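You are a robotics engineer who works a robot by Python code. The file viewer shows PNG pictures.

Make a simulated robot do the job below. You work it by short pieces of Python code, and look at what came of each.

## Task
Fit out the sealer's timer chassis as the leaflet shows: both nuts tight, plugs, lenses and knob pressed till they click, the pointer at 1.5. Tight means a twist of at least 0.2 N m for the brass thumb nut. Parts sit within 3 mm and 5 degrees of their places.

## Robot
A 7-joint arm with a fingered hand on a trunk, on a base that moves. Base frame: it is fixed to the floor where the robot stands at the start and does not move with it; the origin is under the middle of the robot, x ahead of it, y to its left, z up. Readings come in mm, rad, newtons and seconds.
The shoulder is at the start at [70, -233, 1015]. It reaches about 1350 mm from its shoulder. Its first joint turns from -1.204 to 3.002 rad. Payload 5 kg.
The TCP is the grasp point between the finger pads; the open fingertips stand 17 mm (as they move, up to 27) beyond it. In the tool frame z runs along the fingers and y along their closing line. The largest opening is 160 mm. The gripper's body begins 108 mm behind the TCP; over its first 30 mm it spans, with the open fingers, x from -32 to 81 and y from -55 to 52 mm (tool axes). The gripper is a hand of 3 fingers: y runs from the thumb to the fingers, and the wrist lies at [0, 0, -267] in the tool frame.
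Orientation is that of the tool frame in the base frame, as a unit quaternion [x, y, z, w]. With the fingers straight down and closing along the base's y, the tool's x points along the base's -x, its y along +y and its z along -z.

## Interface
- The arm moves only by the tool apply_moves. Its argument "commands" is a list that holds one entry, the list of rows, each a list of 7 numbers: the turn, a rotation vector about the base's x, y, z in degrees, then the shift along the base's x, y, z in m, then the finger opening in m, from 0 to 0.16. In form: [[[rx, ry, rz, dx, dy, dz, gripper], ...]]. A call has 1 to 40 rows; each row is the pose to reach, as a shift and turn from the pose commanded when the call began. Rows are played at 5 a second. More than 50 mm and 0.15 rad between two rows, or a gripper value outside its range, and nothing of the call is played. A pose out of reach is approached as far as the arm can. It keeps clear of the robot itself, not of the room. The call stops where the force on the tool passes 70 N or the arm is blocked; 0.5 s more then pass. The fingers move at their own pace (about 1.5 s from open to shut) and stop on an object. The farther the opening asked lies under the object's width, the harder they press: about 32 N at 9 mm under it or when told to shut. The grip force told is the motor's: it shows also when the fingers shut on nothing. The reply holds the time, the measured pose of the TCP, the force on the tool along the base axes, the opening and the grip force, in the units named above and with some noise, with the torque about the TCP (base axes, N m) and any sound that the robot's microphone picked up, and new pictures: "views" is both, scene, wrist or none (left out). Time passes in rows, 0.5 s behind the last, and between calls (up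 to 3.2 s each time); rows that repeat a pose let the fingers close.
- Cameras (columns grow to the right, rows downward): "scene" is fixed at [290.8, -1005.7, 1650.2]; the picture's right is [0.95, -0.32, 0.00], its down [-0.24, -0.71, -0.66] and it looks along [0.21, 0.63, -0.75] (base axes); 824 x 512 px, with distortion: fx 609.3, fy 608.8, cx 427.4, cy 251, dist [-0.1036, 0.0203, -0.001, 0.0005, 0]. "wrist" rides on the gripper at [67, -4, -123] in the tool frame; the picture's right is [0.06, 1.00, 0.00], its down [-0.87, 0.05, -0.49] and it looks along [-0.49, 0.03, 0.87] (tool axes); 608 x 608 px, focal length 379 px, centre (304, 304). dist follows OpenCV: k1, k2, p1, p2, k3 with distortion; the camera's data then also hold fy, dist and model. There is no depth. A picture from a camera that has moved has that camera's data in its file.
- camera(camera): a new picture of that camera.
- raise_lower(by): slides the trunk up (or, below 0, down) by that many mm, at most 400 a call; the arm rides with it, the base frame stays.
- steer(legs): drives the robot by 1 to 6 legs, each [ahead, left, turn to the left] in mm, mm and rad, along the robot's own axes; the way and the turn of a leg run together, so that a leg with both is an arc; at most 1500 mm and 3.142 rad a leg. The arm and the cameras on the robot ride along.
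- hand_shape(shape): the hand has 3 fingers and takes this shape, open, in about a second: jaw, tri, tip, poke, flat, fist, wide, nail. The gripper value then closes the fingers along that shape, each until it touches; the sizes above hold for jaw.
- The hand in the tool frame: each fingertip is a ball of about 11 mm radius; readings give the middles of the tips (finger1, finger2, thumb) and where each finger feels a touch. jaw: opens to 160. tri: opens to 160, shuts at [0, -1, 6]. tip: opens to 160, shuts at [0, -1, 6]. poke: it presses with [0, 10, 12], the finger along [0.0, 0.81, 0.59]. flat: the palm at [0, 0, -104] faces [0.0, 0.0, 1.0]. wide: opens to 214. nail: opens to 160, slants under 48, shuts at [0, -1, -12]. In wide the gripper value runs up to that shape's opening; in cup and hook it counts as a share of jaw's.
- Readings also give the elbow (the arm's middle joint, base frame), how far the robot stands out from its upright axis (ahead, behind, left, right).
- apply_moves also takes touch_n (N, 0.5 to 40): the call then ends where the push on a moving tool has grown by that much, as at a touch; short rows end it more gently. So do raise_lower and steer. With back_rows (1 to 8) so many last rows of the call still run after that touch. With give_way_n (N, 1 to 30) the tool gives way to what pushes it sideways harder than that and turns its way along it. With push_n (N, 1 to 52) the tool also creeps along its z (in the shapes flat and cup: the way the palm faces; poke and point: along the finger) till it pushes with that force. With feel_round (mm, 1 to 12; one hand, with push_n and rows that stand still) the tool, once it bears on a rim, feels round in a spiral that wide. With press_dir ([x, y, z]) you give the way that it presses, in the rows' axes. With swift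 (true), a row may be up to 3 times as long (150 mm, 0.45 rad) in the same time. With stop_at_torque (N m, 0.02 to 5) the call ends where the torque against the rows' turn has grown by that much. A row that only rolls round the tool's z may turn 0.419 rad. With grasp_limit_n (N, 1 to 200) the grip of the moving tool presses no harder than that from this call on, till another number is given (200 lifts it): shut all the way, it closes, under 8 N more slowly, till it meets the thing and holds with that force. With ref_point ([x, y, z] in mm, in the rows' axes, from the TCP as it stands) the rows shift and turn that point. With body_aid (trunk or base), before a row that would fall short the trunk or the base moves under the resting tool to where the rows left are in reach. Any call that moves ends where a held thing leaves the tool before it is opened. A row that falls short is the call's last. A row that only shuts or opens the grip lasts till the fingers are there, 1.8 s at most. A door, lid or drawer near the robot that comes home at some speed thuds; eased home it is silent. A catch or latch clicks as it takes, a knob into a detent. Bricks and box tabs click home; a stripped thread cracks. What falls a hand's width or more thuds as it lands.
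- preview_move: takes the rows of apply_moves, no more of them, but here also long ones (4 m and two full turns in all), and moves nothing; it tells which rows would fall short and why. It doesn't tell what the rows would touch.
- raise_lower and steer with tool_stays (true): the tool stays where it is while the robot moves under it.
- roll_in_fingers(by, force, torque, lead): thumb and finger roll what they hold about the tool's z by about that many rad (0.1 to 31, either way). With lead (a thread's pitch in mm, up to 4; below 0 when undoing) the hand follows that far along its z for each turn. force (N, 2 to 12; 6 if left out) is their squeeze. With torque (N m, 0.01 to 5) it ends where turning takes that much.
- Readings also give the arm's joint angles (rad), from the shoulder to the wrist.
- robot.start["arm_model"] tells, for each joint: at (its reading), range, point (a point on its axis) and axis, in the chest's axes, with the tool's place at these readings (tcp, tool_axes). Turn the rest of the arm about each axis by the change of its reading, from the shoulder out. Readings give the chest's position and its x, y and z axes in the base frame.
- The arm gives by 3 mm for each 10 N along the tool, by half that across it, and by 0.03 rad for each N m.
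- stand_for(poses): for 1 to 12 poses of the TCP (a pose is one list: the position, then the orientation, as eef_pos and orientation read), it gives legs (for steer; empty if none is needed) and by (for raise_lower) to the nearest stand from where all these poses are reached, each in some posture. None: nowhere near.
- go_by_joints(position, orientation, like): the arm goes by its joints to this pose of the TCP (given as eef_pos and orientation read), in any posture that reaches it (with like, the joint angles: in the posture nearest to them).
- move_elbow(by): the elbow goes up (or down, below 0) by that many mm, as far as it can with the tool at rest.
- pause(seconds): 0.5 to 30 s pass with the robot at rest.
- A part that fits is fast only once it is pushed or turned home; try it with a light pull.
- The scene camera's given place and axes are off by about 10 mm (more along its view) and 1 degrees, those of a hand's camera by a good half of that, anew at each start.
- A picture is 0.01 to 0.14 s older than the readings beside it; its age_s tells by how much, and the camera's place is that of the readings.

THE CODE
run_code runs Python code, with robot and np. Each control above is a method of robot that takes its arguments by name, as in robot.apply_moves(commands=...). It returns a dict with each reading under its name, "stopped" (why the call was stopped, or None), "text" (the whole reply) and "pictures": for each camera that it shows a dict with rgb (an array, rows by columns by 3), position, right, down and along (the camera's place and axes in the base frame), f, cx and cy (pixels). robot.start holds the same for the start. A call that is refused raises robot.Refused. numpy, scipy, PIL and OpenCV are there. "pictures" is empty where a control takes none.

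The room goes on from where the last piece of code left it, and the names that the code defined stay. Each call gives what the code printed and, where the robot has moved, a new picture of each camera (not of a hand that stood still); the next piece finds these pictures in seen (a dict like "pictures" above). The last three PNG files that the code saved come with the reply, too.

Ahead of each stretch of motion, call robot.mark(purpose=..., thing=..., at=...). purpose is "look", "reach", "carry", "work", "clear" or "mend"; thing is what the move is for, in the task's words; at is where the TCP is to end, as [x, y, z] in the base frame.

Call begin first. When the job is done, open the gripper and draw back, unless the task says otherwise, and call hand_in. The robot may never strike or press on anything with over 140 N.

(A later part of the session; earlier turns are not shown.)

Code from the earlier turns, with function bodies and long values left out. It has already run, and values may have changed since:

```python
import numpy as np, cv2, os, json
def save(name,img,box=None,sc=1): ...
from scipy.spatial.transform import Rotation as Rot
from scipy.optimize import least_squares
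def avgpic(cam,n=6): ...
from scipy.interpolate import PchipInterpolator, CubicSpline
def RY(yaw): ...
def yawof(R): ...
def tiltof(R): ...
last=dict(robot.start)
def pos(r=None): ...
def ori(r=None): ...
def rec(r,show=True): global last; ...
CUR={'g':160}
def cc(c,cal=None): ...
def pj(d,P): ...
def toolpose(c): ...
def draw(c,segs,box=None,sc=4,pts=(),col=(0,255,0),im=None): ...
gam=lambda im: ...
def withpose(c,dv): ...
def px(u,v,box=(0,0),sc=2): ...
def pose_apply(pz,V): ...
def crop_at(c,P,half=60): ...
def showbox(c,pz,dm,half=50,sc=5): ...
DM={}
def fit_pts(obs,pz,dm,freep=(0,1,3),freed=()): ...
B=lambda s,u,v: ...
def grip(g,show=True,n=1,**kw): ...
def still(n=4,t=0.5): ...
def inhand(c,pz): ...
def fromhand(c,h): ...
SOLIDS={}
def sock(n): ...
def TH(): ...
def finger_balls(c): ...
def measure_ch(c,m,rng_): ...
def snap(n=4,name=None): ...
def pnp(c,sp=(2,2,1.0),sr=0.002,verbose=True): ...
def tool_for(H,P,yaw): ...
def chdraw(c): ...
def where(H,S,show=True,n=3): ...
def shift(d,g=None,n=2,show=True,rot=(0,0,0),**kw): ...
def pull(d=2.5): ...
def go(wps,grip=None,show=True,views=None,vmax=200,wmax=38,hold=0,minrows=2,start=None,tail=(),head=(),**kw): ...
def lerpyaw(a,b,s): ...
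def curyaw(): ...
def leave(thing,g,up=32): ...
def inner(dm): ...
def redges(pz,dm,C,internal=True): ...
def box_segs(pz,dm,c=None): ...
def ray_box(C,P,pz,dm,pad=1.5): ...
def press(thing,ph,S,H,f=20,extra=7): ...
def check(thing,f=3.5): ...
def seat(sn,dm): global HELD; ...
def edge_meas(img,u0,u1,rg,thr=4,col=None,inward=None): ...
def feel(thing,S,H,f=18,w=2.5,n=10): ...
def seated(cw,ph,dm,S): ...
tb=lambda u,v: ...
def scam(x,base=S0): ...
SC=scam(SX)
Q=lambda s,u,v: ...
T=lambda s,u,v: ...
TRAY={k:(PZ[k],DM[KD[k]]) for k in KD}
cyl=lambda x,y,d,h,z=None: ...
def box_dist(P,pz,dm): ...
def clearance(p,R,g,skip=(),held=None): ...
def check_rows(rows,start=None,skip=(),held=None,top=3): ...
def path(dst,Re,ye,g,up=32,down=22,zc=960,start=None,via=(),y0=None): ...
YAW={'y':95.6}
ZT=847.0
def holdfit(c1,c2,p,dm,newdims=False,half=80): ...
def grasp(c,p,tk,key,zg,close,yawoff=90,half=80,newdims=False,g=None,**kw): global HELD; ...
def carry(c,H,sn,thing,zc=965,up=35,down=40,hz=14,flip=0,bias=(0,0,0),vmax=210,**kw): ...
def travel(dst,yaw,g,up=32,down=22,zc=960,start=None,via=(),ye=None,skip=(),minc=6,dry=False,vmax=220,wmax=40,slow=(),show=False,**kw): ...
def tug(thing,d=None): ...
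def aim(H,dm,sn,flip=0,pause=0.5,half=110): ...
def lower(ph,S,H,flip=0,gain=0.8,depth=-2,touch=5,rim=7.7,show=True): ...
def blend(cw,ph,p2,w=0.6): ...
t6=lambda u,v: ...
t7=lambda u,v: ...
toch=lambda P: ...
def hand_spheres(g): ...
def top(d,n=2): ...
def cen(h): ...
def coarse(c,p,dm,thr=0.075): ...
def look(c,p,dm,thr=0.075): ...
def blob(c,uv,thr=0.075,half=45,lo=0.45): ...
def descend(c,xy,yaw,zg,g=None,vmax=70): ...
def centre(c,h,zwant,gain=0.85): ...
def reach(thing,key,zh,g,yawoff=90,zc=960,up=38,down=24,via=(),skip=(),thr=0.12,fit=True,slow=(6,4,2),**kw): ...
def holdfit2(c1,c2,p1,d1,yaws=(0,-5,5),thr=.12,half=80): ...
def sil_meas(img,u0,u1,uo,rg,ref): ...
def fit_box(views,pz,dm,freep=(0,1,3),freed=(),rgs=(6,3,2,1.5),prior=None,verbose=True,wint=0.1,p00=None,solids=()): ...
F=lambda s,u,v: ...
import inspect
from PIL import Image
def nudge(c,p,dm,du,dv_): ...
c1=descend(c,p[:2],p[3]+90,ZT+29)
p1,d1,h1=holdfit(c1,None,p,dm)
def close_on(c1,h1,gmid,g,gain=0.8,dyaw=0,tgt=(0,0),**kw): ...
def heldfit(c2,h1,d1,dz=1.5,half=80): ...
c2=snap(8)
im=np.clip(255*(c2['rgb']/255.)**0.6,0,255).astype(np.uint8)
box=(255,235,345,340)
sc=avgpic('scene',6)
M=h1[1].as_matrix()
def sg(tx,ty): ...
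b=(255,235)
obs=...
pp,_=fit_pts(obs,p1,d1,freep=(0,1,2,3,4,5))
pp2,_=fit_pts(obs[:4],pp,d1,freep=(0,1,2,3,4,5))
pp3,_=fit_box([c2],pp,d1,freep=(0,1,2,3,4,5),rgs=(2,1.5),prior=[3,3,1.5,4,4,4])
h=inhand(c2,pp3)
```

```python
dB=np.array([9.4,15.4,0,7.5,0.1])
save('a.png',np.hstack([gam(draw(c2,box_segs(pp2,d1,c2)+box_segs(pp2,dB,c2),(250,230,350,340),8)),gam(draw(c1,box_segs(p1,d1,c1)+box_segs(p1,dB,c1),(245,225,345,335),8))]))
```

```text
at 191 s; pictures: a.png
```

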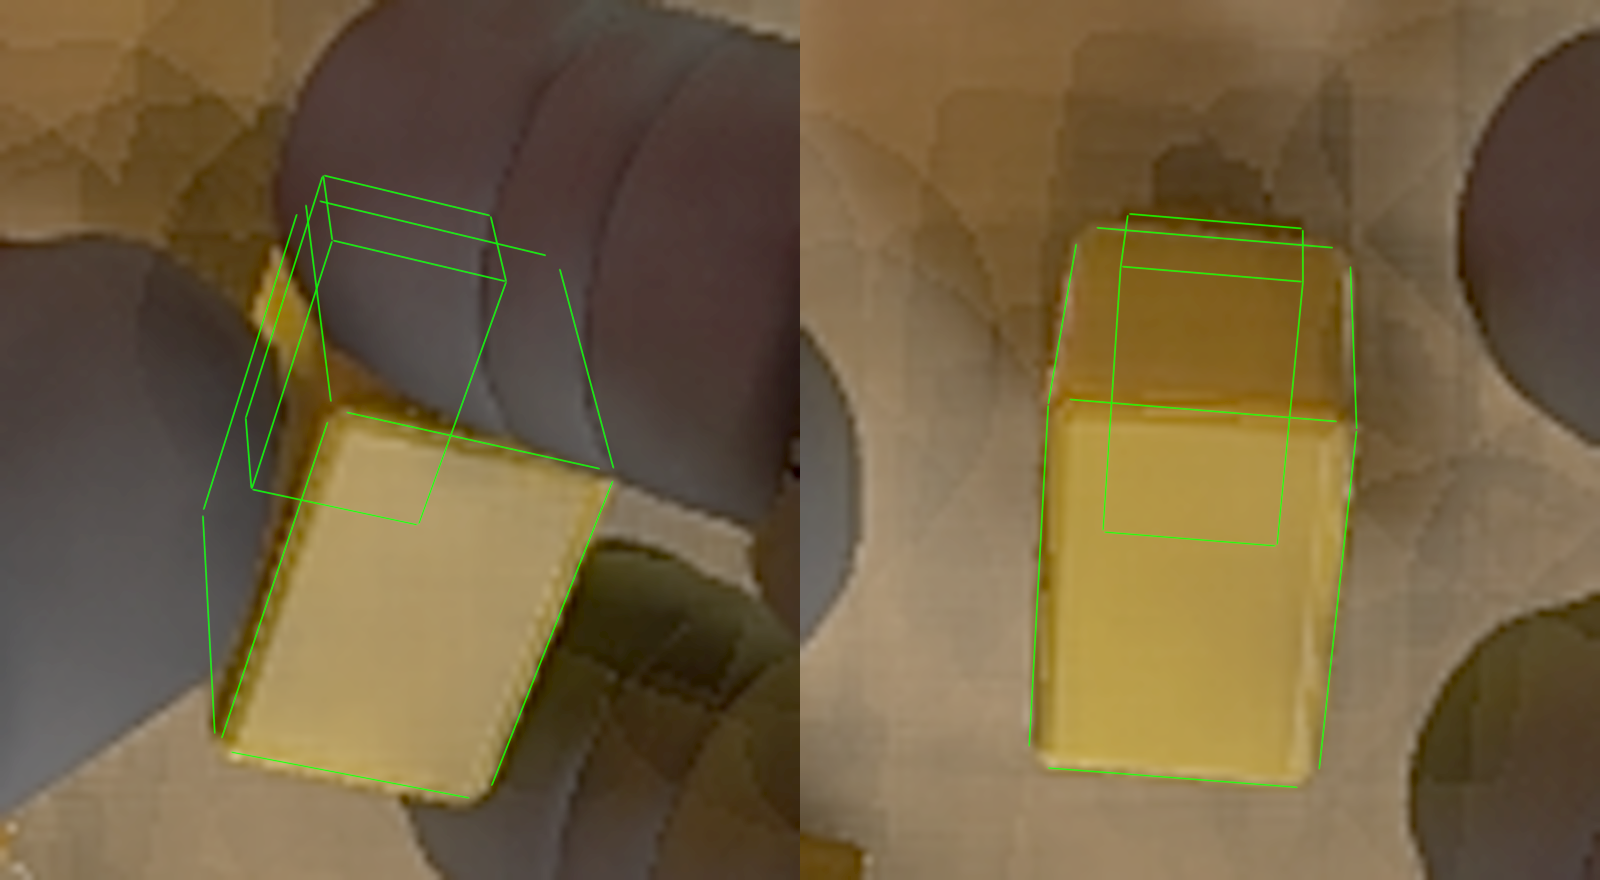

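```python
def fitc(obs,pz,dm,z,lines=()):
    def res(x):
        r=[pj(cc(c),pose_apply(x,[s[0]*(dm[0]/2-.3),s[1]*(dm[1]/2-.3),dm[2+s[2]]]))[0]-uv for c,s,uv in obs]
        for c,s0,s1,uv in lines:
            a,b_=[pj(cc(c),pose_apply(x,[s[0]*(dm[0]/2-.3),s[1]*(dm[1]/2-.3),dm[2+s[2]]]))[0] for s in(s0,s1)];t=(b_-a)/np.linalg.norm(b_-a);w=np.array(uv)-a;r.append([t[0]*w[1]-t[1]*w[0]])
        return np.r_[np.concatenate(r)/.5,(x[2]-z)/1.0]
    s=least_squares(res,pz);print(s.x,np.abs(s.fun).max(),np.sqrt(np.diag(np.linalg.inv(s.jac.T@s.jac))));return s.x
pp4=fitc(obs[:4],pp2,d1,ZT+1.5,lines=[(c2,(*sg(1,-1),0),(*sg(-1,-1),0),px(266,335,b,10)),(c2,(*sg(1,-1),0),(*sg(-1,-1),0),px(292,265,b,10))])
H=inhand(c2,pp4);print(H[0],H[1].as_euler('xyz',degrees=True))
save('a.png',gam(draw(c2,box_segs(pp4,d1,c2)+box_segs(pp4,dB,c2),(250,230,350,340),8)))
S=sock('F2')
for flip in (0,180):
    tp,tR=tool_for(H,S,TH()+flip)
    for g in (7,20):
        print(flip,g,(tp-S).round(1),round(yawof(tR),1),tiltof(tR),[(k,round(v,1)) for k,v in sorted(clearance(tp,tR,g).items(),key=lambda kv:kv[1])[:4]])
print({k:(v[0].round(1).tolist(),np.round(v[1],1).tolist()) for k,v in SOLIDS.items()})
```

```text
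[ 695.898 -109.665  849.846   47.958   -2.355   -8.12 ] 1.3462765846117009 [0.683 0.609 0.816 0.533 1.191 0.542]
[ 0.048  0.966 25.344] [177.74    8.019 -76.12 ]
0 7 [ 4.5 -0.4 25. ] 108.2 [-8.133  1.658] [('c_trafo', np.float64(-4.2)), ('c_coil', np.float64(-2.1)), ('c_F3', np.float64(6.9)), ('c_F1', np.float64(17.4))]
0 20 [ 4.5 -0.4 25. ] 108.2 [-8.133  1.658] [('c_trafo', np.float64(-6.7)), ('c_coil', np.float64(-3.8)), ('c_F3', np.float64(7.9)), ('c_F1', np.float64(20.9))]
180 7 [-4.5  0.4 25. ] -71.8 [ 8.133 -1.658] [('c_F1', np.float64(6.9)), ('c_coil', np.float64(11.0)), ('c_trafo', np.float64(16.0)), ('c_TIMER', np.float64(16.9))]
180 20 [-4.5  0.4 25. ] -71.8 [ 8.133 -1.658] [('c_coil', np.float64(5.9)), ('c_F1', np.float64(7.9)), ('c_trafo', np.float64(11.8)), ('c_TIMER', np.float64(16.0))]
{'trafo': ([548.4, -326.0, 852.7, 4.1, 0.0, 0.0], [22.0, 60.0, 0.0, 52.0]), 'COUNT': ([571.3, -648.9, 852.7, 4.1, 0.0, 0.0], [40.0, 28.0, 7.5, 50.5, 2.0]), 'TIMER': ([554.2, -408.9, 852.7, 4.1, 0.0, 0.0], [40.0, 40.0, 7.5, 62.4, 1.0]), 'V1': ([559.0, -475.9, 852.7, 4.1, 0.0, 0.0], [28.0, 22.0, 7.5, 43.8, 1.3]), 'V24': ([563.0, -531.9, 852.7, 4.1, 0.0, 0.0], [28.0, 22.0, 7.5, 43.8, 1.3]), 'V2': ([567.0, -587.9, 852.7, 4.1, 0.0, 0.0], [28.0, 22.0, 7.5, 43.8, 1.3]), 'coil': ([548.4, -326.0, 852.7, 4.1, 0.0, 0.0], [50.0, 40.0, 0.0, 43.0]), 'F3': ([480.2, -415.2, 852.7, 4.1, 0.0, 0.0], [14.0, 20.0, 7.5, 28.9, 1.0]), 'F1': ([473.3, -319.3, 852.7, 4.1, 0.0, 0.0], [14.0, 20.0, 7.5, 28.9, 1.0])}
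at 191 s; pictures: a.png
```

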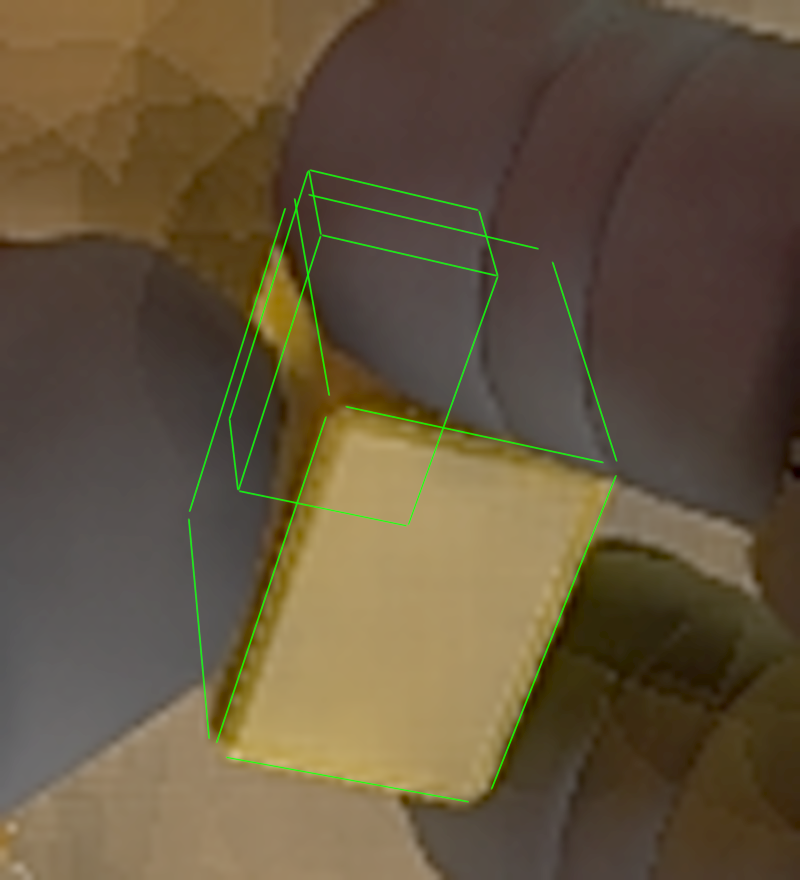

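```python
HELD=(H,d1[:4]);TRAY.pop('2A');dF=d1;c2A=c2
r=carry(c2,H,'F2','2A fuse',zc=950,up=35,down=42,hz=15,flip=180,slow=(6,4,3,2),minc=5,wmax=42,dry=True)
```

```text
43 rows [('c_F1', 9.7), ('t_PEDAL', 16.4), ('c_coil', 17.6)] too long
at 191 s; pictures: none, as the robot has not moved
```

```python
def rows_even(wps,grip,start=None,step=44,ang=8.3,ease=(.35,.7)):
    "rows evenly spaced along a smooth path, by the tighter of shift and turn"
    p0,Rs=(pos(),ori()) if start is None else start
    P=np.array([p0]+[np.array(w[0],float) for w in wps]);Rl=[Rs]+[w[1] for w in wps]
    ys=np.unwrap(np.radians([yawof(R) for R in Rl]));ys=np.degrees(ys)
    TL=np.array([(R*RY(y).inv()).as_rotvec(degrees=True) for R,y in zip(Rl,ys)])
    G=np.array([CUR['g']]+(list(grip) if np.ndim(grip) else [grip]*len(wps)),float)
    seg=np.maximum(np.maximum(np.linalg.norm(np.diff(P,axis=0),axis=1)/step,np.abs(np.diff(ys))/ang),0.05)
    T=np.r_[0,np.cumsum(seg)];f=PchipInterpolator(T,np.c_[P,ys,TL,G]);tt=np.linspace(0,T[-1],2000);Xs=f(tt);D=np.diff(Xs,axis=0)
    cost=np.maximum(np.linalg.norm(D[:,:3],axis=1)/step,np.sqrt(D[:,3]**2+(D[:,4:7]**2).sum(1))/ang);Cc=np.r_[0,np.cumsum(cost+1e-9)]
    n=max(1,int(np.ceil(Cc[-1]-2*sum(ease))));w=np.r_[ease,np.ones(n),ease[::-1]];s=np.cumsum(w)/w.sum()*Cc[-1]
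    rows=[];pv=np.zeros(3)
    for x in f(np.interp(s,Cc,tt)):
        v=(Rot.from_rotvec(x[4:7],degrees=True)*RY(x[3])*Rs.inv()).as_rotvec(degrees=True);a=np.linalg.norm(v)
        if a>1e-6 and v@pv<0 and np.linalg.norm(pv)>90: v=v*(a-360)/a
        pv=v;rows.append([float(a) for a in (*v,*((x[:3]-p0)/1000),np.clip(x[7]/1000,0,0.16))])
    return rows
def travel(dst,yaw,g,up=32,down=22,zc=960,start=None,via=(),ye=None,skip=(),minc=6,dry=False,vmax=220,wmax=41,slow=(),show=False,**kw):
    Re=yaw if isinstance(yaw,Rot) else RY(yaw);ye=yaw if ye is None else ye
    e=sum(slow);W,G=path(np.array(dst,float)+[0,0,e],Re,ye,g,up,max(down-e,6),zc,start,via)
    rows=rows_even(W,G,start,step=min(vmax/5,46),ang=min(wmax/5,8.4))
    for d in slow: rw=list(rows[-1]);rw[5]-=d/1000;rows.append(rw)
    cl=check_rows(rows,start,skip,HELD and (HELD[0],HELD[1]))
    pr=robot.preview_move(commands=[rows])['text'].split('\n')[0] if len(rows)<=40 else 'too long'
    print(len(rows),'rows',cl,pr)
    if dry: return np.array(rows)
    assert cl[0][1]>=minc and pr.startswith('every row')
    r=robot.apply_moves(commands=[rows],**kw);CUR['g']=rows[-1][6]*1000;YAW['y']=ye;return rec(r,show)
tp,tR=tool_for(H,S+[0,0,15],TH()+180)
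rw=travel(tp,tR,CUR['g'],up=35,down=42,zc=950,start=toolpose(c2),ye=yawof(tR),slow=(6,4,3,2),dry=True)
print(np.c_[rw[:,:3],rw[:,3:6]*1000].round(1))
```

```text
35 rows [('c_F1', 9.7), ('t_PEDAL', 17.1), ('c_coil', 17.6)] every row is in reach
[[   0.    -0.    -0.     0.     0.    15.3]
 [   0.     0.    -1.3   -1.3   -1.5   45.2]
 [   0.     0.1   -9.5   -9.4  -10.8   60.5]
 [   0.     0.1  -17.6  -17.5  -20.1   67.8]
 [   0.     0.1  -25.8  -25.6  -29.5   72.4]
 [   0.     0.1  -33.9  -33.7  -38.8   74.6]
 [   0.     0.1  -42.1  -41.8  -48.2   74.8]
 [   0.     0.1  -50.2  -49.9  -57.5   74.8]
 [   0.1    0.1  -58.4  -58.1  -66.9   74.8]
 [   0.1    0.1  -66.5  -66.2  -76.3   74.8]
 [   0.1    0.1  -74.7  -74.4  -85.7   74.8]
 [   0.1    0.1  -82.8  -82.6  -95.1   74.8]
 [   0.1    0.1  -91.   -90.7 -104.5   74.8]
 [   0.1    0.1  -99.1  -98.9 -114.    74.8]
 [   0.1    0.1 -107.3 -107.1 -123.4   74.8]
 [   0.1    0.1 -115.4 -115.3 -132.8   74.8]
 [   0.1    0.1 -123.6 -123.5 -142.2   74.8]
 [   0.2    0.1 -131.7 -131.6 -151.7   74.8]
 [   0.2    0.1 -139.9 -139.8 -161.1   74.8]
 [   0.2    0.1 -148.  -148.  -170.5   74.8]
 [   0.2    0.1 -156.2 -156.2 -180.    74.8]
 [   0.2    0.  -164.3 -164.4 -189.4   74.8]
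 [   0.2    0.  -172.5 -172.6 -198.8   74.8]
 [   0.2    0.  -180.6 -180.7 -208.3   74.8]
 [   0.3   -0.  -188.8 -188.9 -217.7   74.8]
 [   2.    -0.1 -196.8 -197.  -227.    74.3]
 [   5.3    0.  -204.7 -205.  -236.2   73. ]
 [   9.6    0.7 -212.4 -212.9 -245.3   70.8]
 [  15.     2.2 -219.9 -220.7 -254.3   66.3]
 [  17.5    3.  -222.8 -223.9 -258.    47.8]
 [  17.5    3.  -222.8 -223.9 -258.    32.5]
 [  17.5    3.  -222.8 -223.9 -258.    26.5]
 [  17.5    3.  -222.8 -223.9 -258.    22.5]
 [  17.5    3.  -222.8 -223.9 -258.    19.5]
 [  17.5    3.  -222.8 -223.9 -258.    17.5]]
at 191 s; pictures: scene, wrist
```

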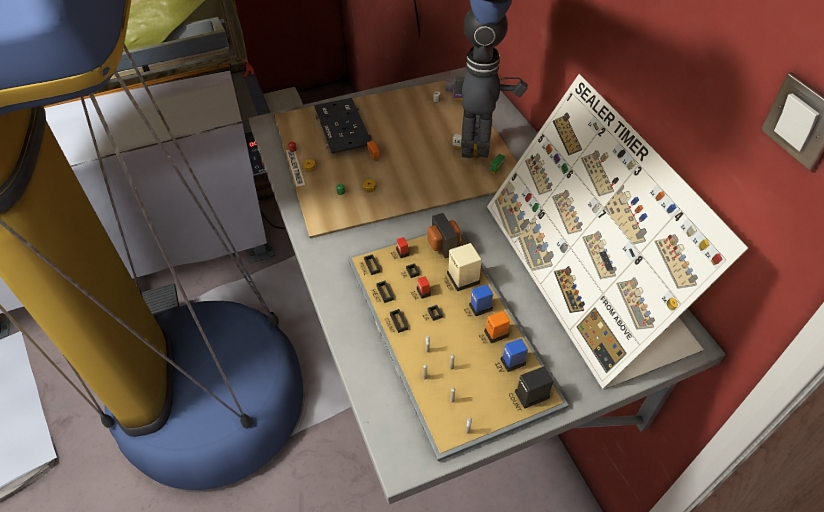

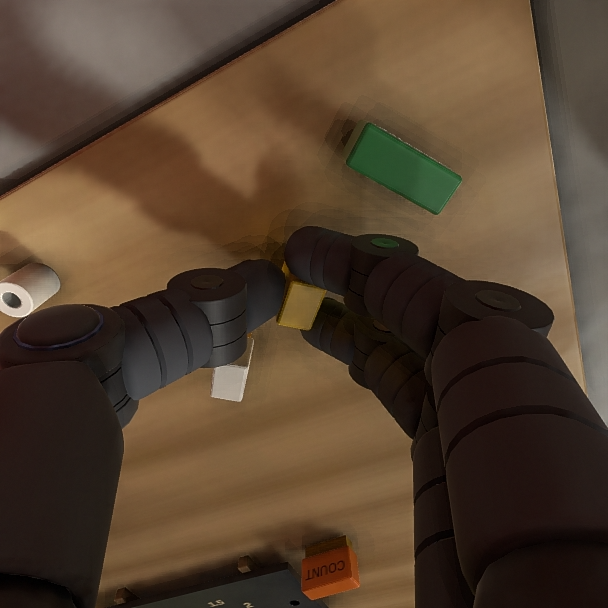

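```python
r=carry(c2,H,'F2','2A fuse',zc=950,up=35,down=46,hz=15,flip=180,slow=(7,5,3,2),minc=5,wmax=38)
c=still(8);cw,dv=pnp(c);ph=fromhand(cw,H);print('off',ph[:3]-S,ph[3:],last['fingertips'],last['grip_width'],last['joint angles'])
def crop(c,box,sc,g=0.6): return np.array(Image.fromarray(np.clip(255*(c['rgb']/255.)**g,0,255).astype(np.uint8)).crop(box).resize(((box[2]-box[0])*sc,(box[3]-box[1])*sc),Image.BICUBIC))
save('a.png',np.hstack([crop(c2A,(255,235,345,340),9),crop(c,(255,235,345,340),9)]))
save('b.png',gam(draw(cw,chdraw(cw)+box_segs(ph,dF,cw)+box_segs(ph,dB,cw),crop_at(cw,ph[:3]+[0,0,10],110),5)))
```

```text
38 rows [('c_F1', 9.7), ('t_PEDAL', 16.8), ('c_coil', 17.6)] every row is in reach
pnp n 20 dv [ 0.127  0.065 -0.024 -0.215 -0.243 -0.315] sd [0.103 0.076 0.16 ] med px 0.07
off [-0.164 -1.031 15.594] [-175.969   -0.24    -0.105] [[15.6, 8.8, 5.7], [-14.9, 13.9, 5.7], [-0.5, -11.6, 3.6]] 6.4 [1.257, 1.072, -1.845, 2.149, -1.107, -0.555, 2.178]
at 199 s; pictures: scene, wrist, a.png, b.png
```

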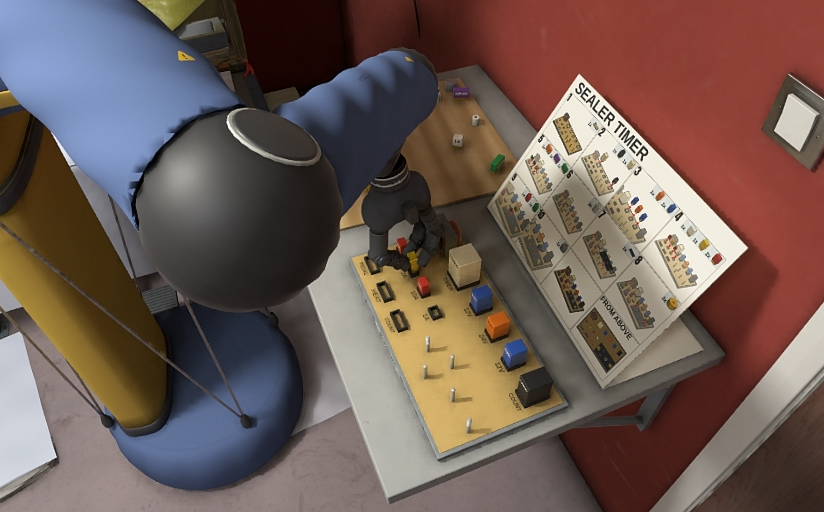

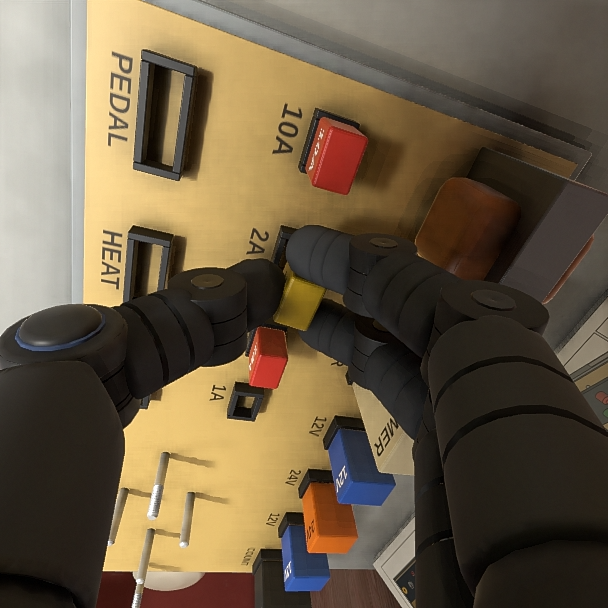

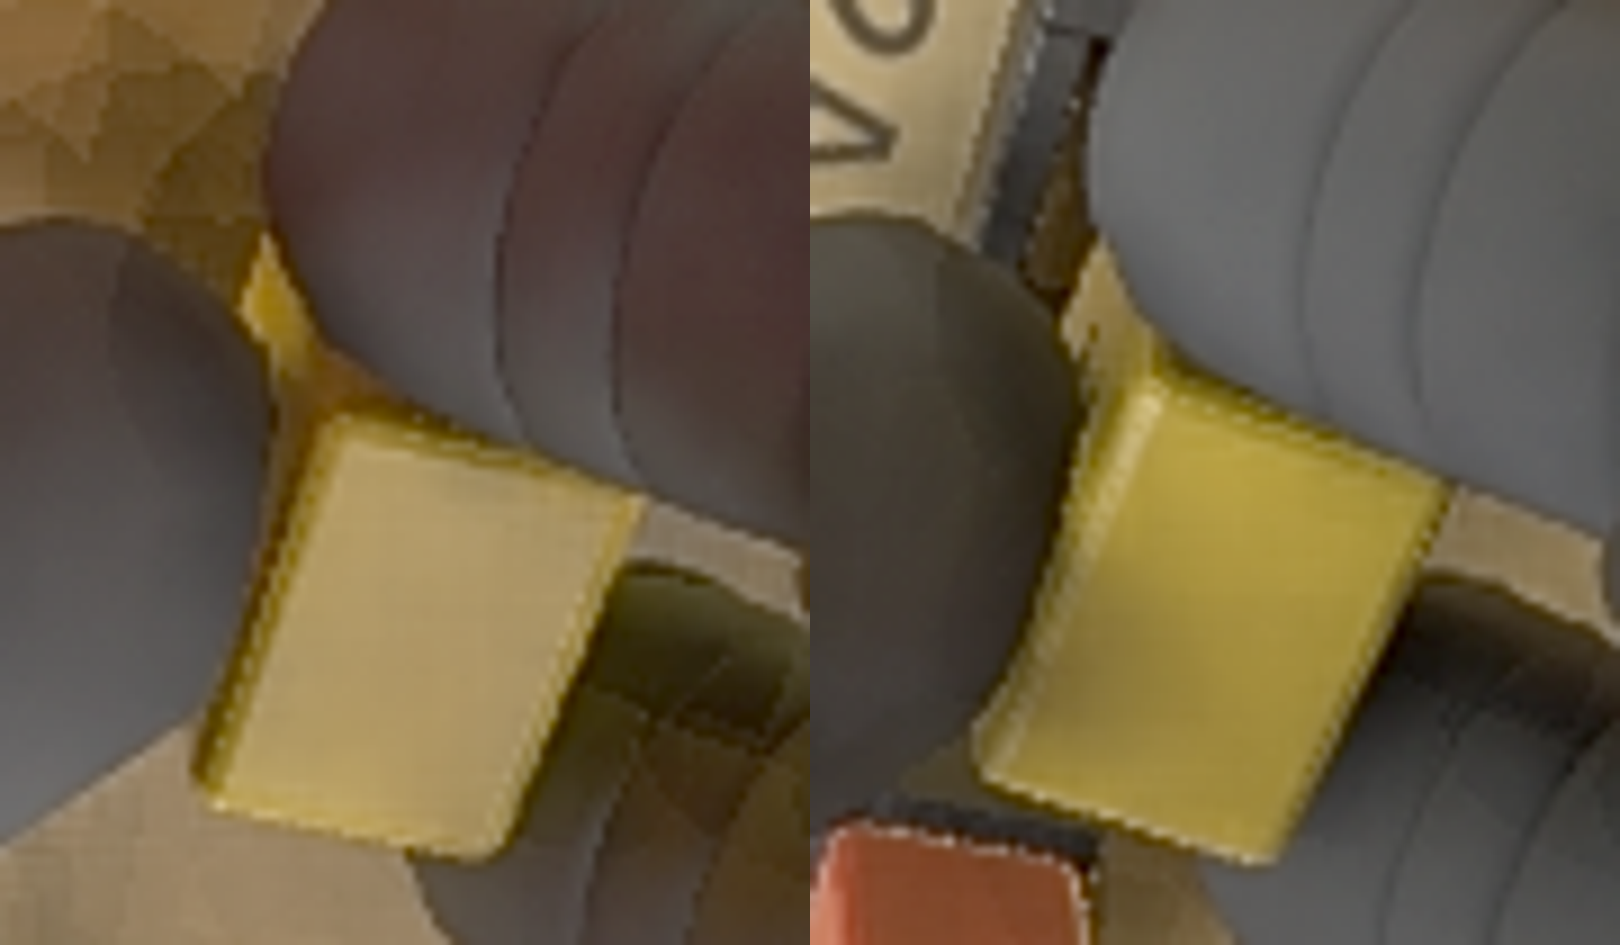

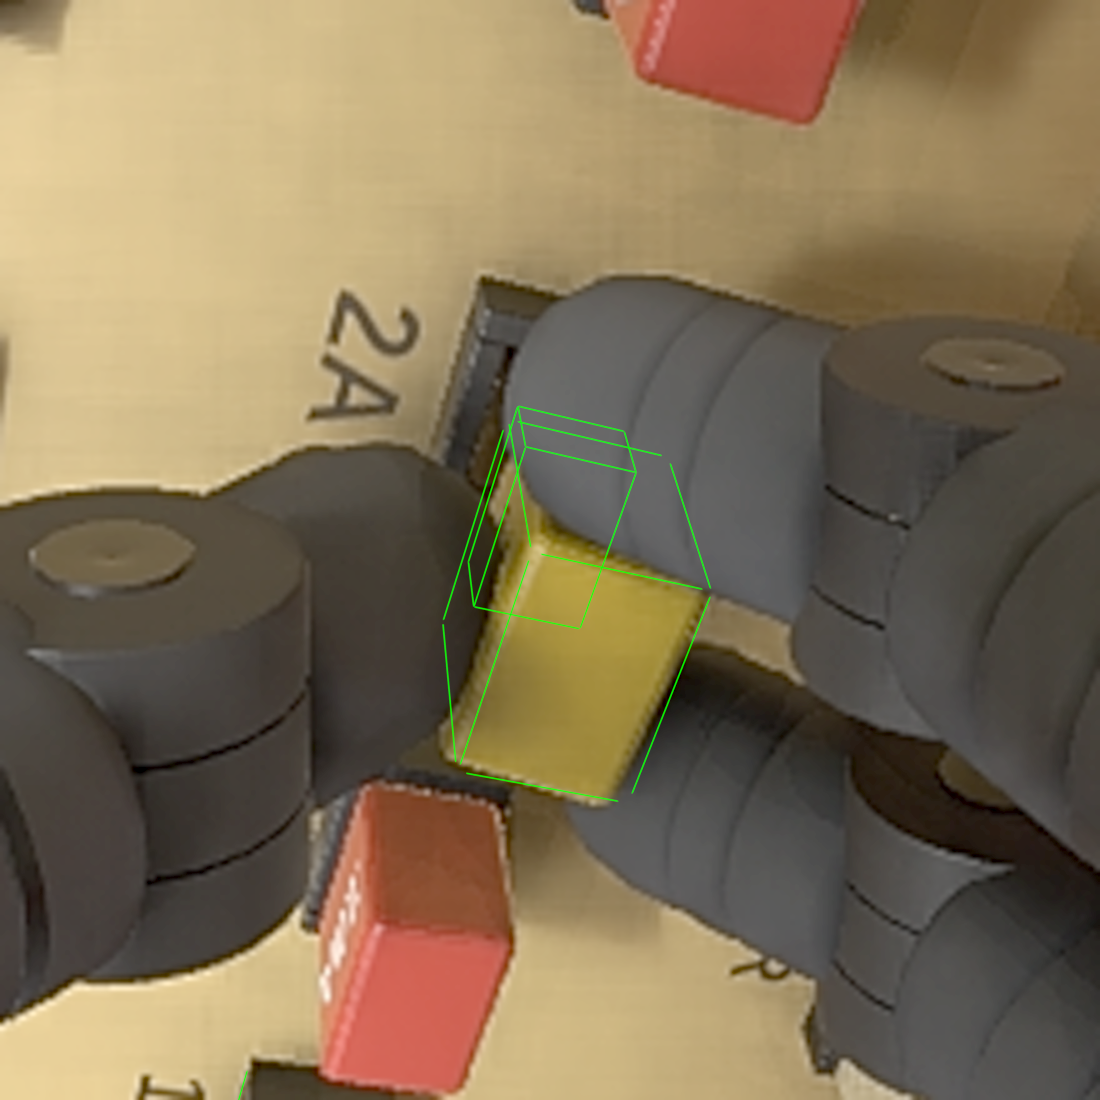

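```python
b=(255,235)
def obs4(c,pts,b,sc): return [(c,(*sg(*s),1),px(*u,b,sc)) for s,u in zip(((1,-1),(1,1),(-1,1),(-1,-1)),pts)]
ob=obs4(cw,[(342,365),(648,480),(465,868),(165,772)],b,9)
ln=[(cw,(*sg(1,-1),0),(*sg(-1,-1),0),px(*u,b,9)) for u in((252,325),(288,250))]
p5=fitc(ob,ph,dF,ph[2],lines=ln);print(p5[:3]-S,p5[3]-TH()+180)
p6,_=fit_box([cw],p5,dF,freep=(0,1,2,3,4,5),rgs=(2,1.5),prior=[3,3,1,4,4,4]);print(p6[:3]-S,p6[3]-TH()+180)
save('a.png',np.hstack([gam(draw(cw,box_segs(p_,dF,cw)+box_segs(p_,dB,cw),(250,230,350,340),8)) for p_ in(p5,p6)]))
sc=avgpic('scene',8);print(type(SC), list(SC.keys()) if isinstance(SC,dict) else '')
save('b.png',crop(sc,(385,235,445,300),14,0.7))
```

```text
[ 478.15  -370.201  867.906 -181.566    4.513    4.35 ] 0.856106583787664 [0.276 1.09  0.794 0.554 1.495 0.513]
[ 1.328 -3.023 15.187] -5.679983436131494
pose [ 478.5  -369.81  867.85 -181.      5.08    5.31] dims  n 16 med 0.07 sd [0.21 1.34 0.92 0.93 2.73 0.58]
[ 1.673 -2.626 15.135] -5.114559175080132
<class 'dict'> ['position', 'right', 'down', 'along', 'f', 'cx', 'cy', 'fy', 'dist', 'model', 'age_s', 'rgb']
at 199 s; pictures: a.png, b.png
```

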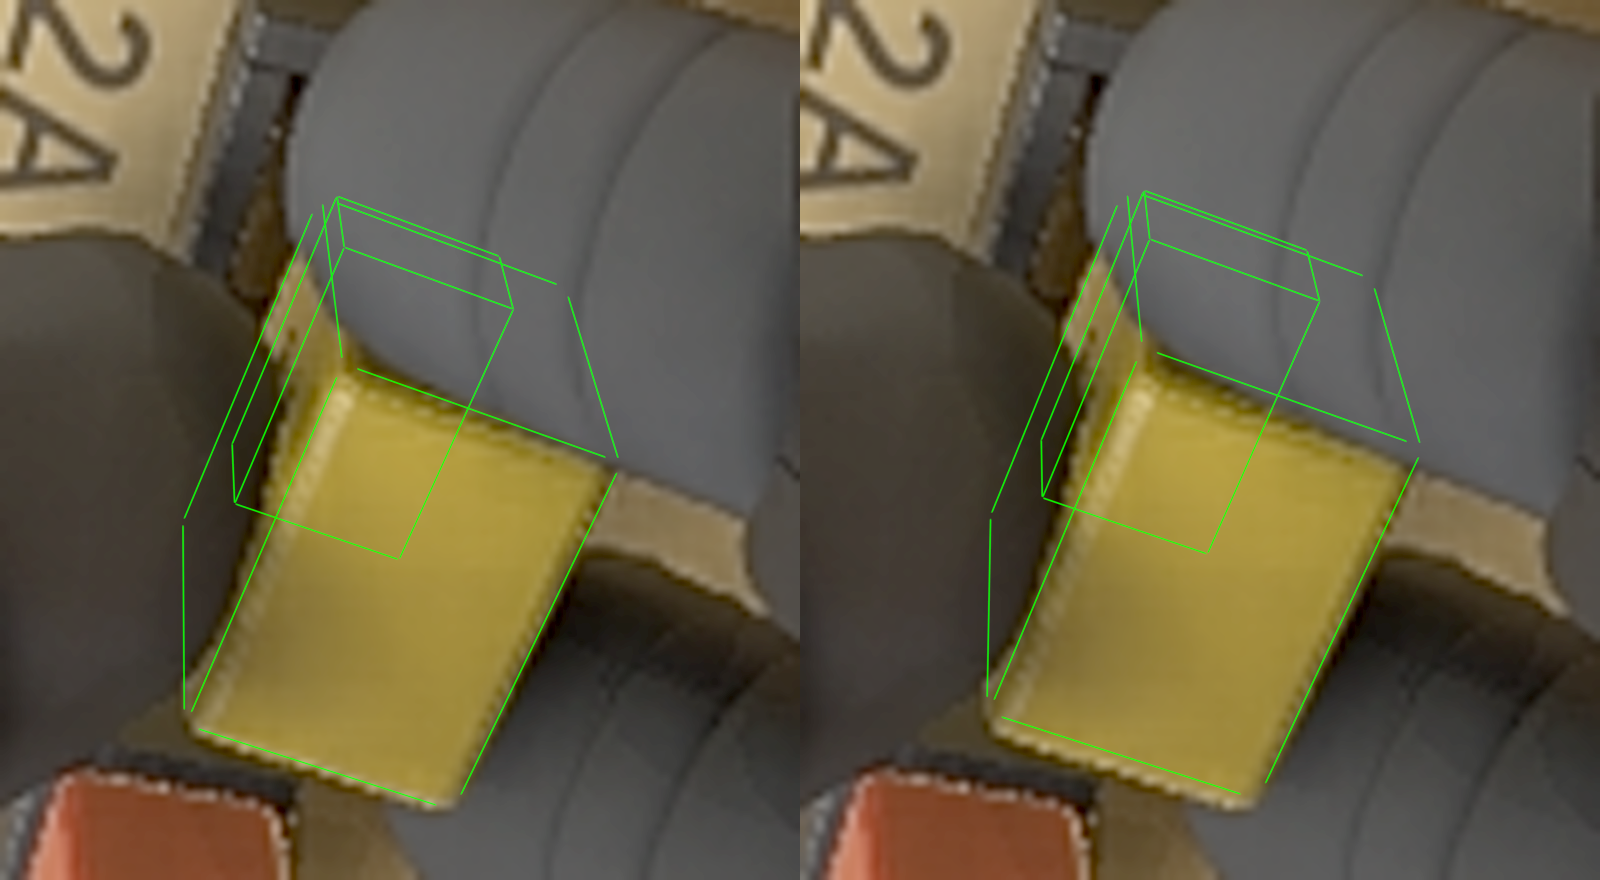

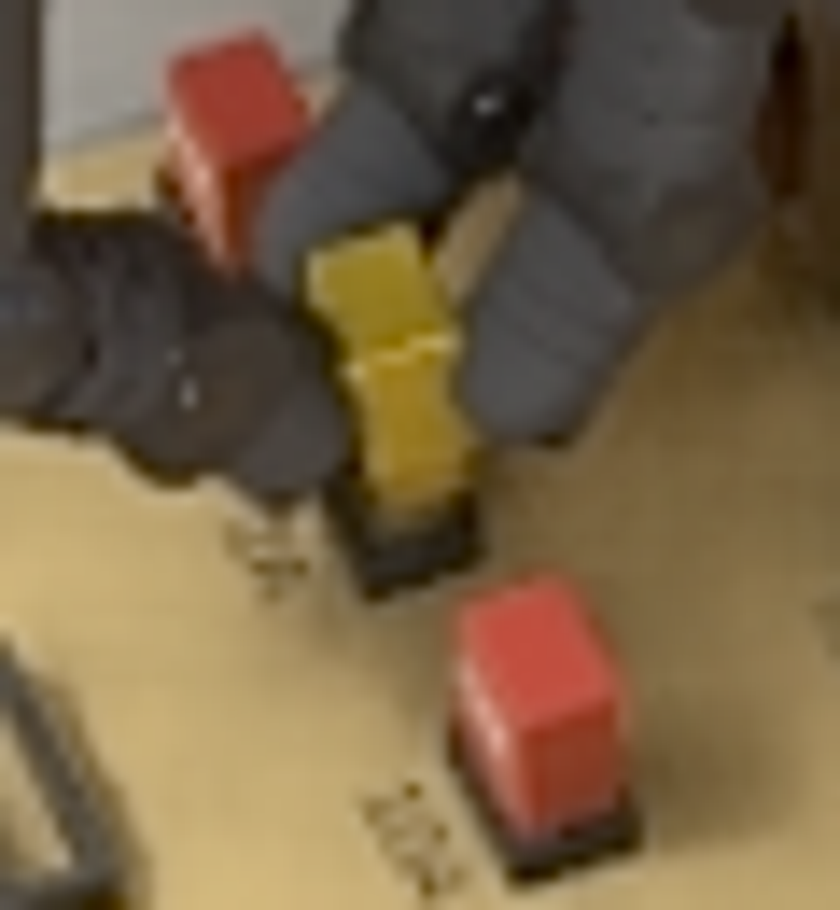

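```python
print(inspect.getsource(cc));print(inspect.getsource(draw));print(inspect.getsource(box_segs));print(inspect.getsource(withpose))
scc=dict(SC);scc['rgb']=sc['rgb']
print(SC['position'],sc['position'])
segs=[]
for p_ in (SOLIDS['F1'][0],SOLIDS['F3'][0],p5): segs+=box_segs(p_,DM['F'],scc)
segs+=box_segs(p5,dB,scc)
save('b.png',gam(draw(scc,segs,(385,235,445,300),15)))
```

```text
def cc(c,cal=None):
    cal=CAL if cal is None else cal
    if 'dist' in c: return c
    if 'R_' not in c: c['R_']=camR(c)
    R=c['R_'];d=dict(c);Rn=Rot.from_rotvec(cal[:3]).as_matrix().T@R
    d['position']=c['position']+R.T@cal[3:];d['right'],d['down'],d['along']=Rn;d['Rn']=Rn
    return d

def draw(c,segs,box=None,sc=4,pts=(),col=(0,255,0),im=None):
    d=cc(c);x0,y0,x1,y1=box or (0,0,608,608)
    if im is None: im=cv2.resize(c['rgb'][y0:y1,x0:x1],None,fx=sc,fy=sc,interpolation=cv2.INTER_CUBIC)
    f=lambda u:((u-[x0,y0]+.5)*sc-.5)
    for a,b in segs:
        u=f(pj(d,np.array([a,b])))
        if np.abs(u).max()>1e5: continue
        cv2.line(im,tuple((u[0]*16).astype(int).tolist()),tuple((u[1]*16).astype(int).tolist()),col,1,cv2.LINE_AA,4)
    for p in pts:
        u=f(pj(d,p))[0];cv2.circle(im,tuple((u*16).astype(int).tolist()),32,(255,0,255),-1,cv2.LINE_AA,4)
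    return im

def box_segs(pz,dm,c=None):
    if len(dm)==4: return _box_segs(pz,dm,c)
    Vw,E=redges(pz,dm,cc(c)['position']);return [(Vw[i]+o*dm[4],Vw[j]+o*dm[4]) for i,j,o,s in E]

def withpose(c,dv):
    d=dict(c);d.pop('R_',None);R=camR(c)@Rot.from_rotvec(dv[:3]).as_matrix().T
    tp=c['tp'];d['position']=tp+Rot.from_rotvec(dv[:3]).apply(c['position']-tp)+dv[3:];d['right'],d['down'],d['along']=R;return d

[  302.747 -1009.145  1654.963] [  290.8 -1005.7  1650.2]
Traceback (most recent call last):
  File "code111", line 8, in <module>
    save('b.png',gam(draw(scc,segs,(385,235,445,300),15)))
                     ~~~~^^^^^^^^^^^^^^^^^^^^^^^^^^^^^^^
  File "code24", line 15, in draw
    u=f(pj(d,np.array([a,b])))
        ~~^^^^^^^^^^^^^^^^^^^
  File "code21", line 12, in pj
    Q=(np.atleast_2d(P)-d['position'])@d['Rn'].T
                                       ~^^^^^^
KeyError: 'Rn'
at 199 s; pictures: none, as the robot has not moved
```

```python
def scene(n=8):
    s=dict(SC);s['rgb']=avgpic('scene',n)['rgb'];s['Rn']=np.array([SC['right'],SC['down'],SC['along']]);return s
scc=scene()
segs=[]
for p_ in (SOLIDS['F1'][0],SOLIDS['F3'][0],p5): segs+=box_segs(p_,DM['F'],scc)
segs+=box_segs(p5,dB,scc)
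save('b.png',gam(draw(scc,segs,(385,235,445,300),15)))
```

```text
at 199 s; pictures: b.png
```

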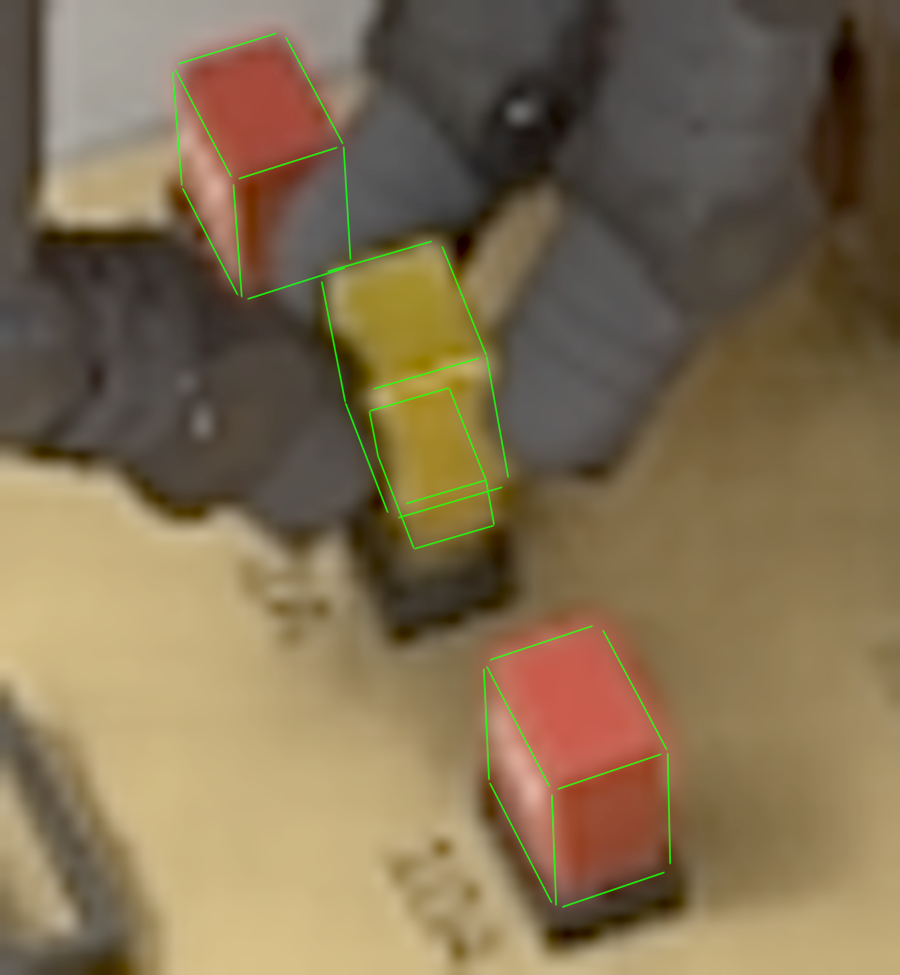

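```python
def insert(cw,H,S,yaw,rim=7.7,depth=-2,gain=0.85,touch=5,gap=1.8,dry=False,n=4,step=2.2,rgain=1.0,**kw):
    p0,R0_=toolpose(cw);ph=fromhand(cw,H);p1,R1=tool_for(H,S+[0,0,rim+gap],yaw)
    rv=(R1*R0_.inv()).as_rotvec(degrees=True)*rgain;d=p1-p0;d[:2]*=gain;g=CUR['g']/1000;rows=[]
    for s,t in zip(np.minimum(1,np.arange(1,n+1)/(n-1)),np.linspace(0,1,n+1)[1:]**1.2):
        rows.append([*(rv*s),d[0]*s/1000,d[1]*s/1000,d[2]*t/1000,g])
    z=rim+gap
    while z>depth+.1:
        dz=min(step,z-depth);z-=dz;rw=list(rows[-1]);rw[5]-=dz/1000;rows.append(rw)
    print('turn',rv.round(1),'shift',d.round(1),check_rows(rows[:-1],(p0,R0_)))
    if dry: return
    r=robot.apply_moves(commands=[[[float(a) for a in rw] for rw in rows]],touch_n=touch,**kw);rec(r,False);YAW['y']+=rv[2]
    print('insert:',r['contact_force'],r['torque'],r.get('heard'),r['stopped'] and r['stopped'][:18],r['grip_width'])
    return where(H,S)
H=inhand(cw,p5);HELD=(H,dF[:4]);print(H[0],H[1].as_euler('xyz',degrees=True))
insert(cw,H,S,TH()+180,dry=True)
```

```text
[-2.272  1.7   26.006] [-176.712    3.725  -70.373]
turn [4.4 4.4 5.8] shift [ 0.5  0.5 -5.2] [('c_F1', 5.5), ('c_coil', 11.2), ('c_trafo', 12.5)]
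at 199 s; pictures: none, as the robot has not moved
```

```python
cw,ph=insert(cw,H,S,TH()+180,rgain=0.9,gain=1.0)
save('a.png',gam(draw(cw,box_segs(ph,dF,cw)+box_segs(ph,dB,cw),(235,215,365,355),7)))
scc=scene();segs=[]
for p_ in (SOLIDS['F1'][0],SOLIDS['F3'][0],ph): segs+=box_segs(p_,DM['F'],scc)
save('b.png',gam(draw(scc,segs,(385,235,445,300),15)));print(last['fingertips'],last.get('touch'))
```

```text
turn [4.  4.  5.3] shift [ 0.6  0.5 -5.2] [('c_F1', 5.6), ('c_coil', 11.4), ('c_trafo', 12.8)]
insert: [-0.5, 0.3, -0.1] [0.04, 0.02, 0.0] None stopped in row 8:  6.9
pnp n 17 dv [ 0.113  0.044  0.091 -0.098 -0.605 -0.682] sd [0.086 0.08  0.155] med px 0.06
   off [-0.244 -0.365  6.173] yaw -180.87 tilt [0.714 0.305] | cam [ 472.475 -366.764  885.39 ] rd [ 473.5 -368.   884.7]
[[14.7, 8.2, 3.5], [-14.9, 13.9, 5.7], [-0.5, -11.6, 3.6]] [[7.8, 6.0, 4.0], [-13.0, 7.7, 4.3], [-3.3, -4.3, 4.5]]
at 201 s; pictures: scene, wrist, a.png, b.png
```

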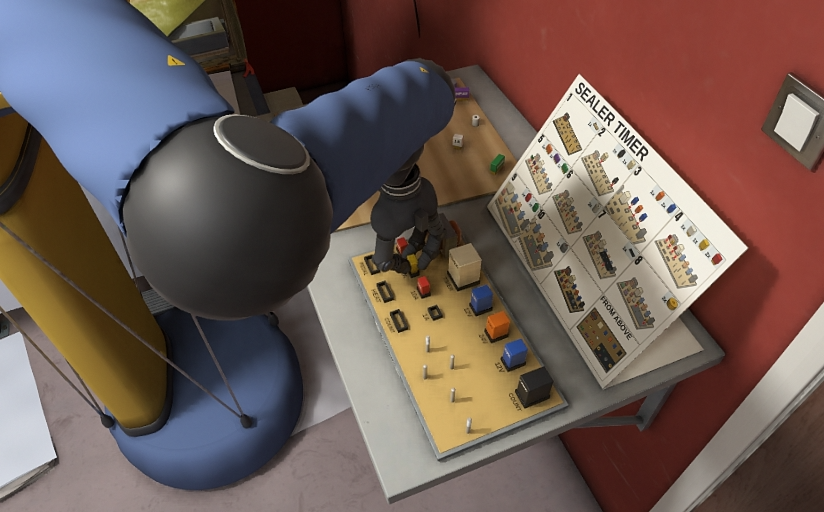

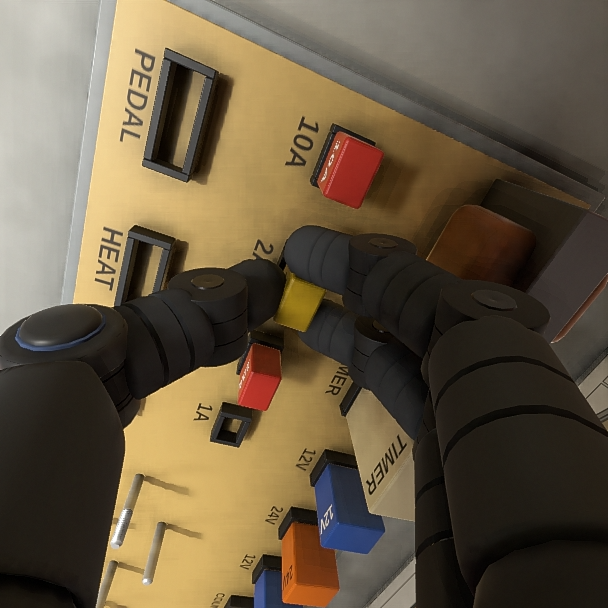

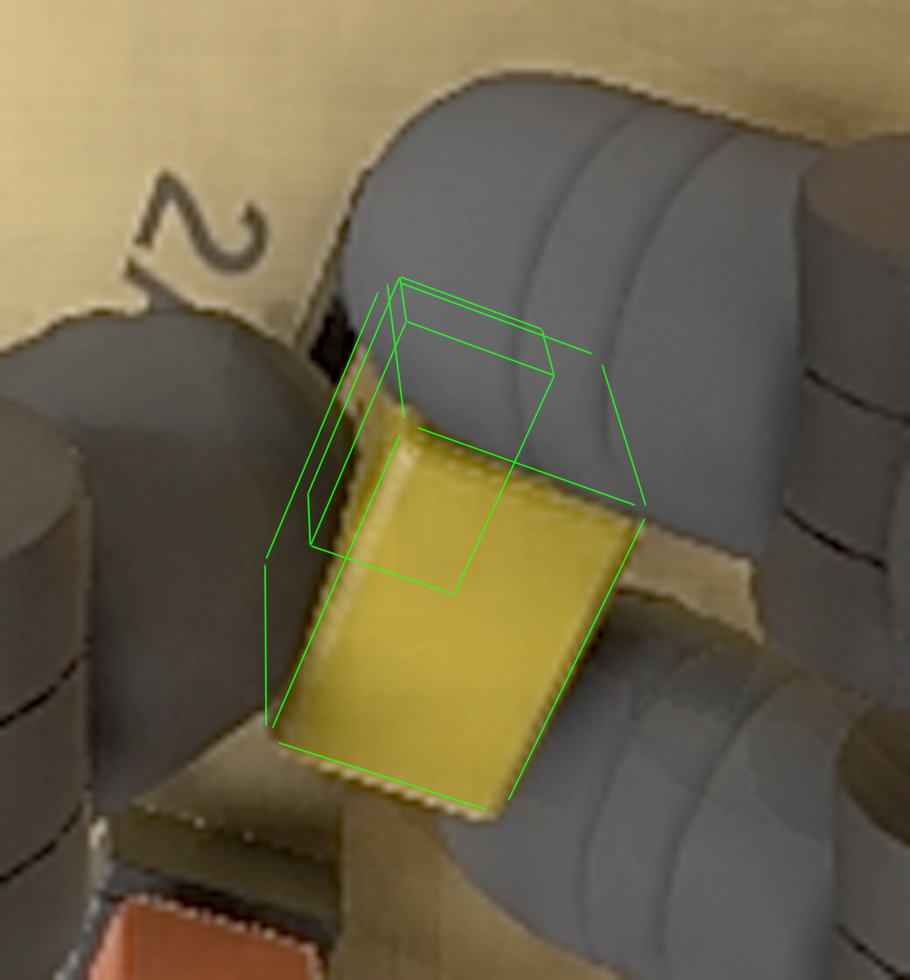

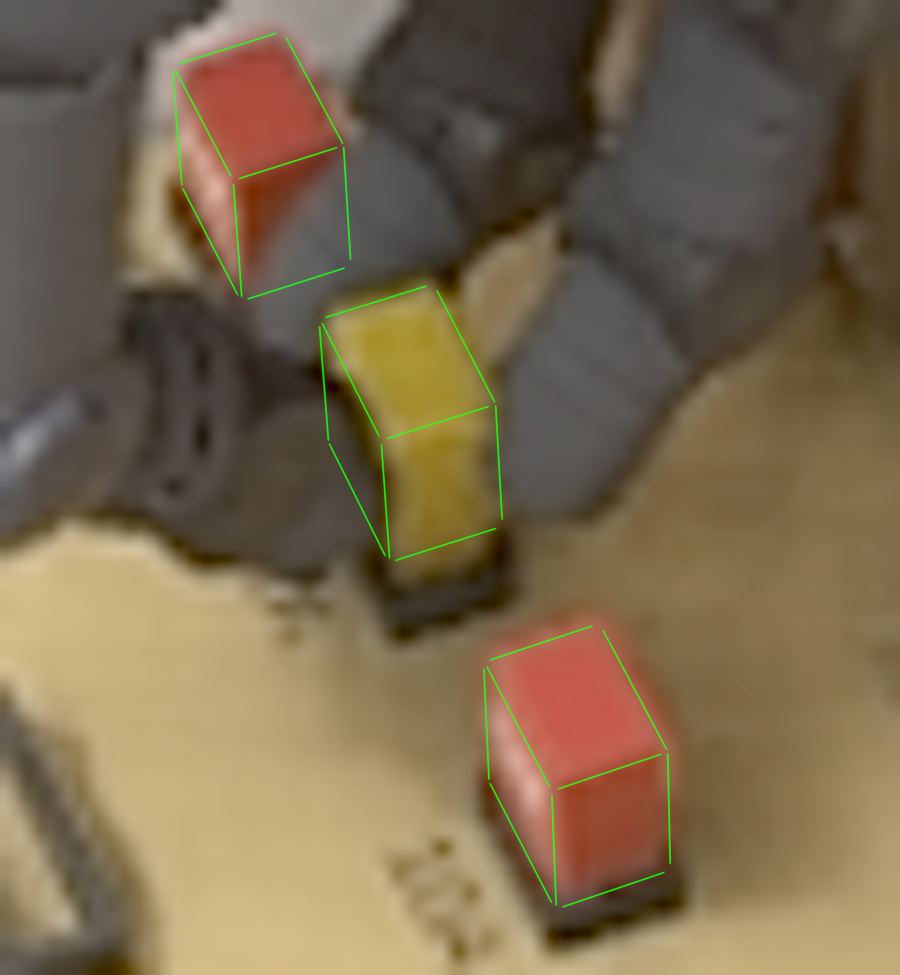

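```python
r,cw,ph=press('2A fuse',ph,S,H,f=17,extra=7)
save('a.png',gam(draw(cw,box_segs(ph,dF,cw)+box_segs(np.r_[S,TH(),0,0],dF,cw),(235,215,365,355),7)))
scc=scene();segs=[]
for p_ in (SOLIDS['F1'][0],SOLIDS['F3'][0],np.r_[S,TH(),0,0]): segs+=box_segs(p_,DM['F'],scc)
save('b.png',gam(draw(scc,segs,(385,235,445,300),15)));print(last['fingertips'],last.get('touch'))
```

```text
press: [-3.9, -1.3, 15.6] snap None 8.0
pnp n 18 dv [ 0.13   0.035  0.045  0.463 -1.46  -1.419] sd [0.07  0.069 0.148] med px 0.06
   off [-0.041 -0.299 -0.657] yaw -180.93 tilt [0.767 0.368] | cam [ 472.087 -365.815  879.292] rd [ 472.5 -367.5  877.2]
[[14.7, 8.2, 3.5], [-14.9, 13.9, 5.7], [0.3, -11.7, 2.8]] [[8.4, 5.1, 4.0], [-12.3, 7.0, 3.9], [-2.4, -4.4, 4.0]]
at 203 s; pictures: scene, wrist, a.png, b.png
```

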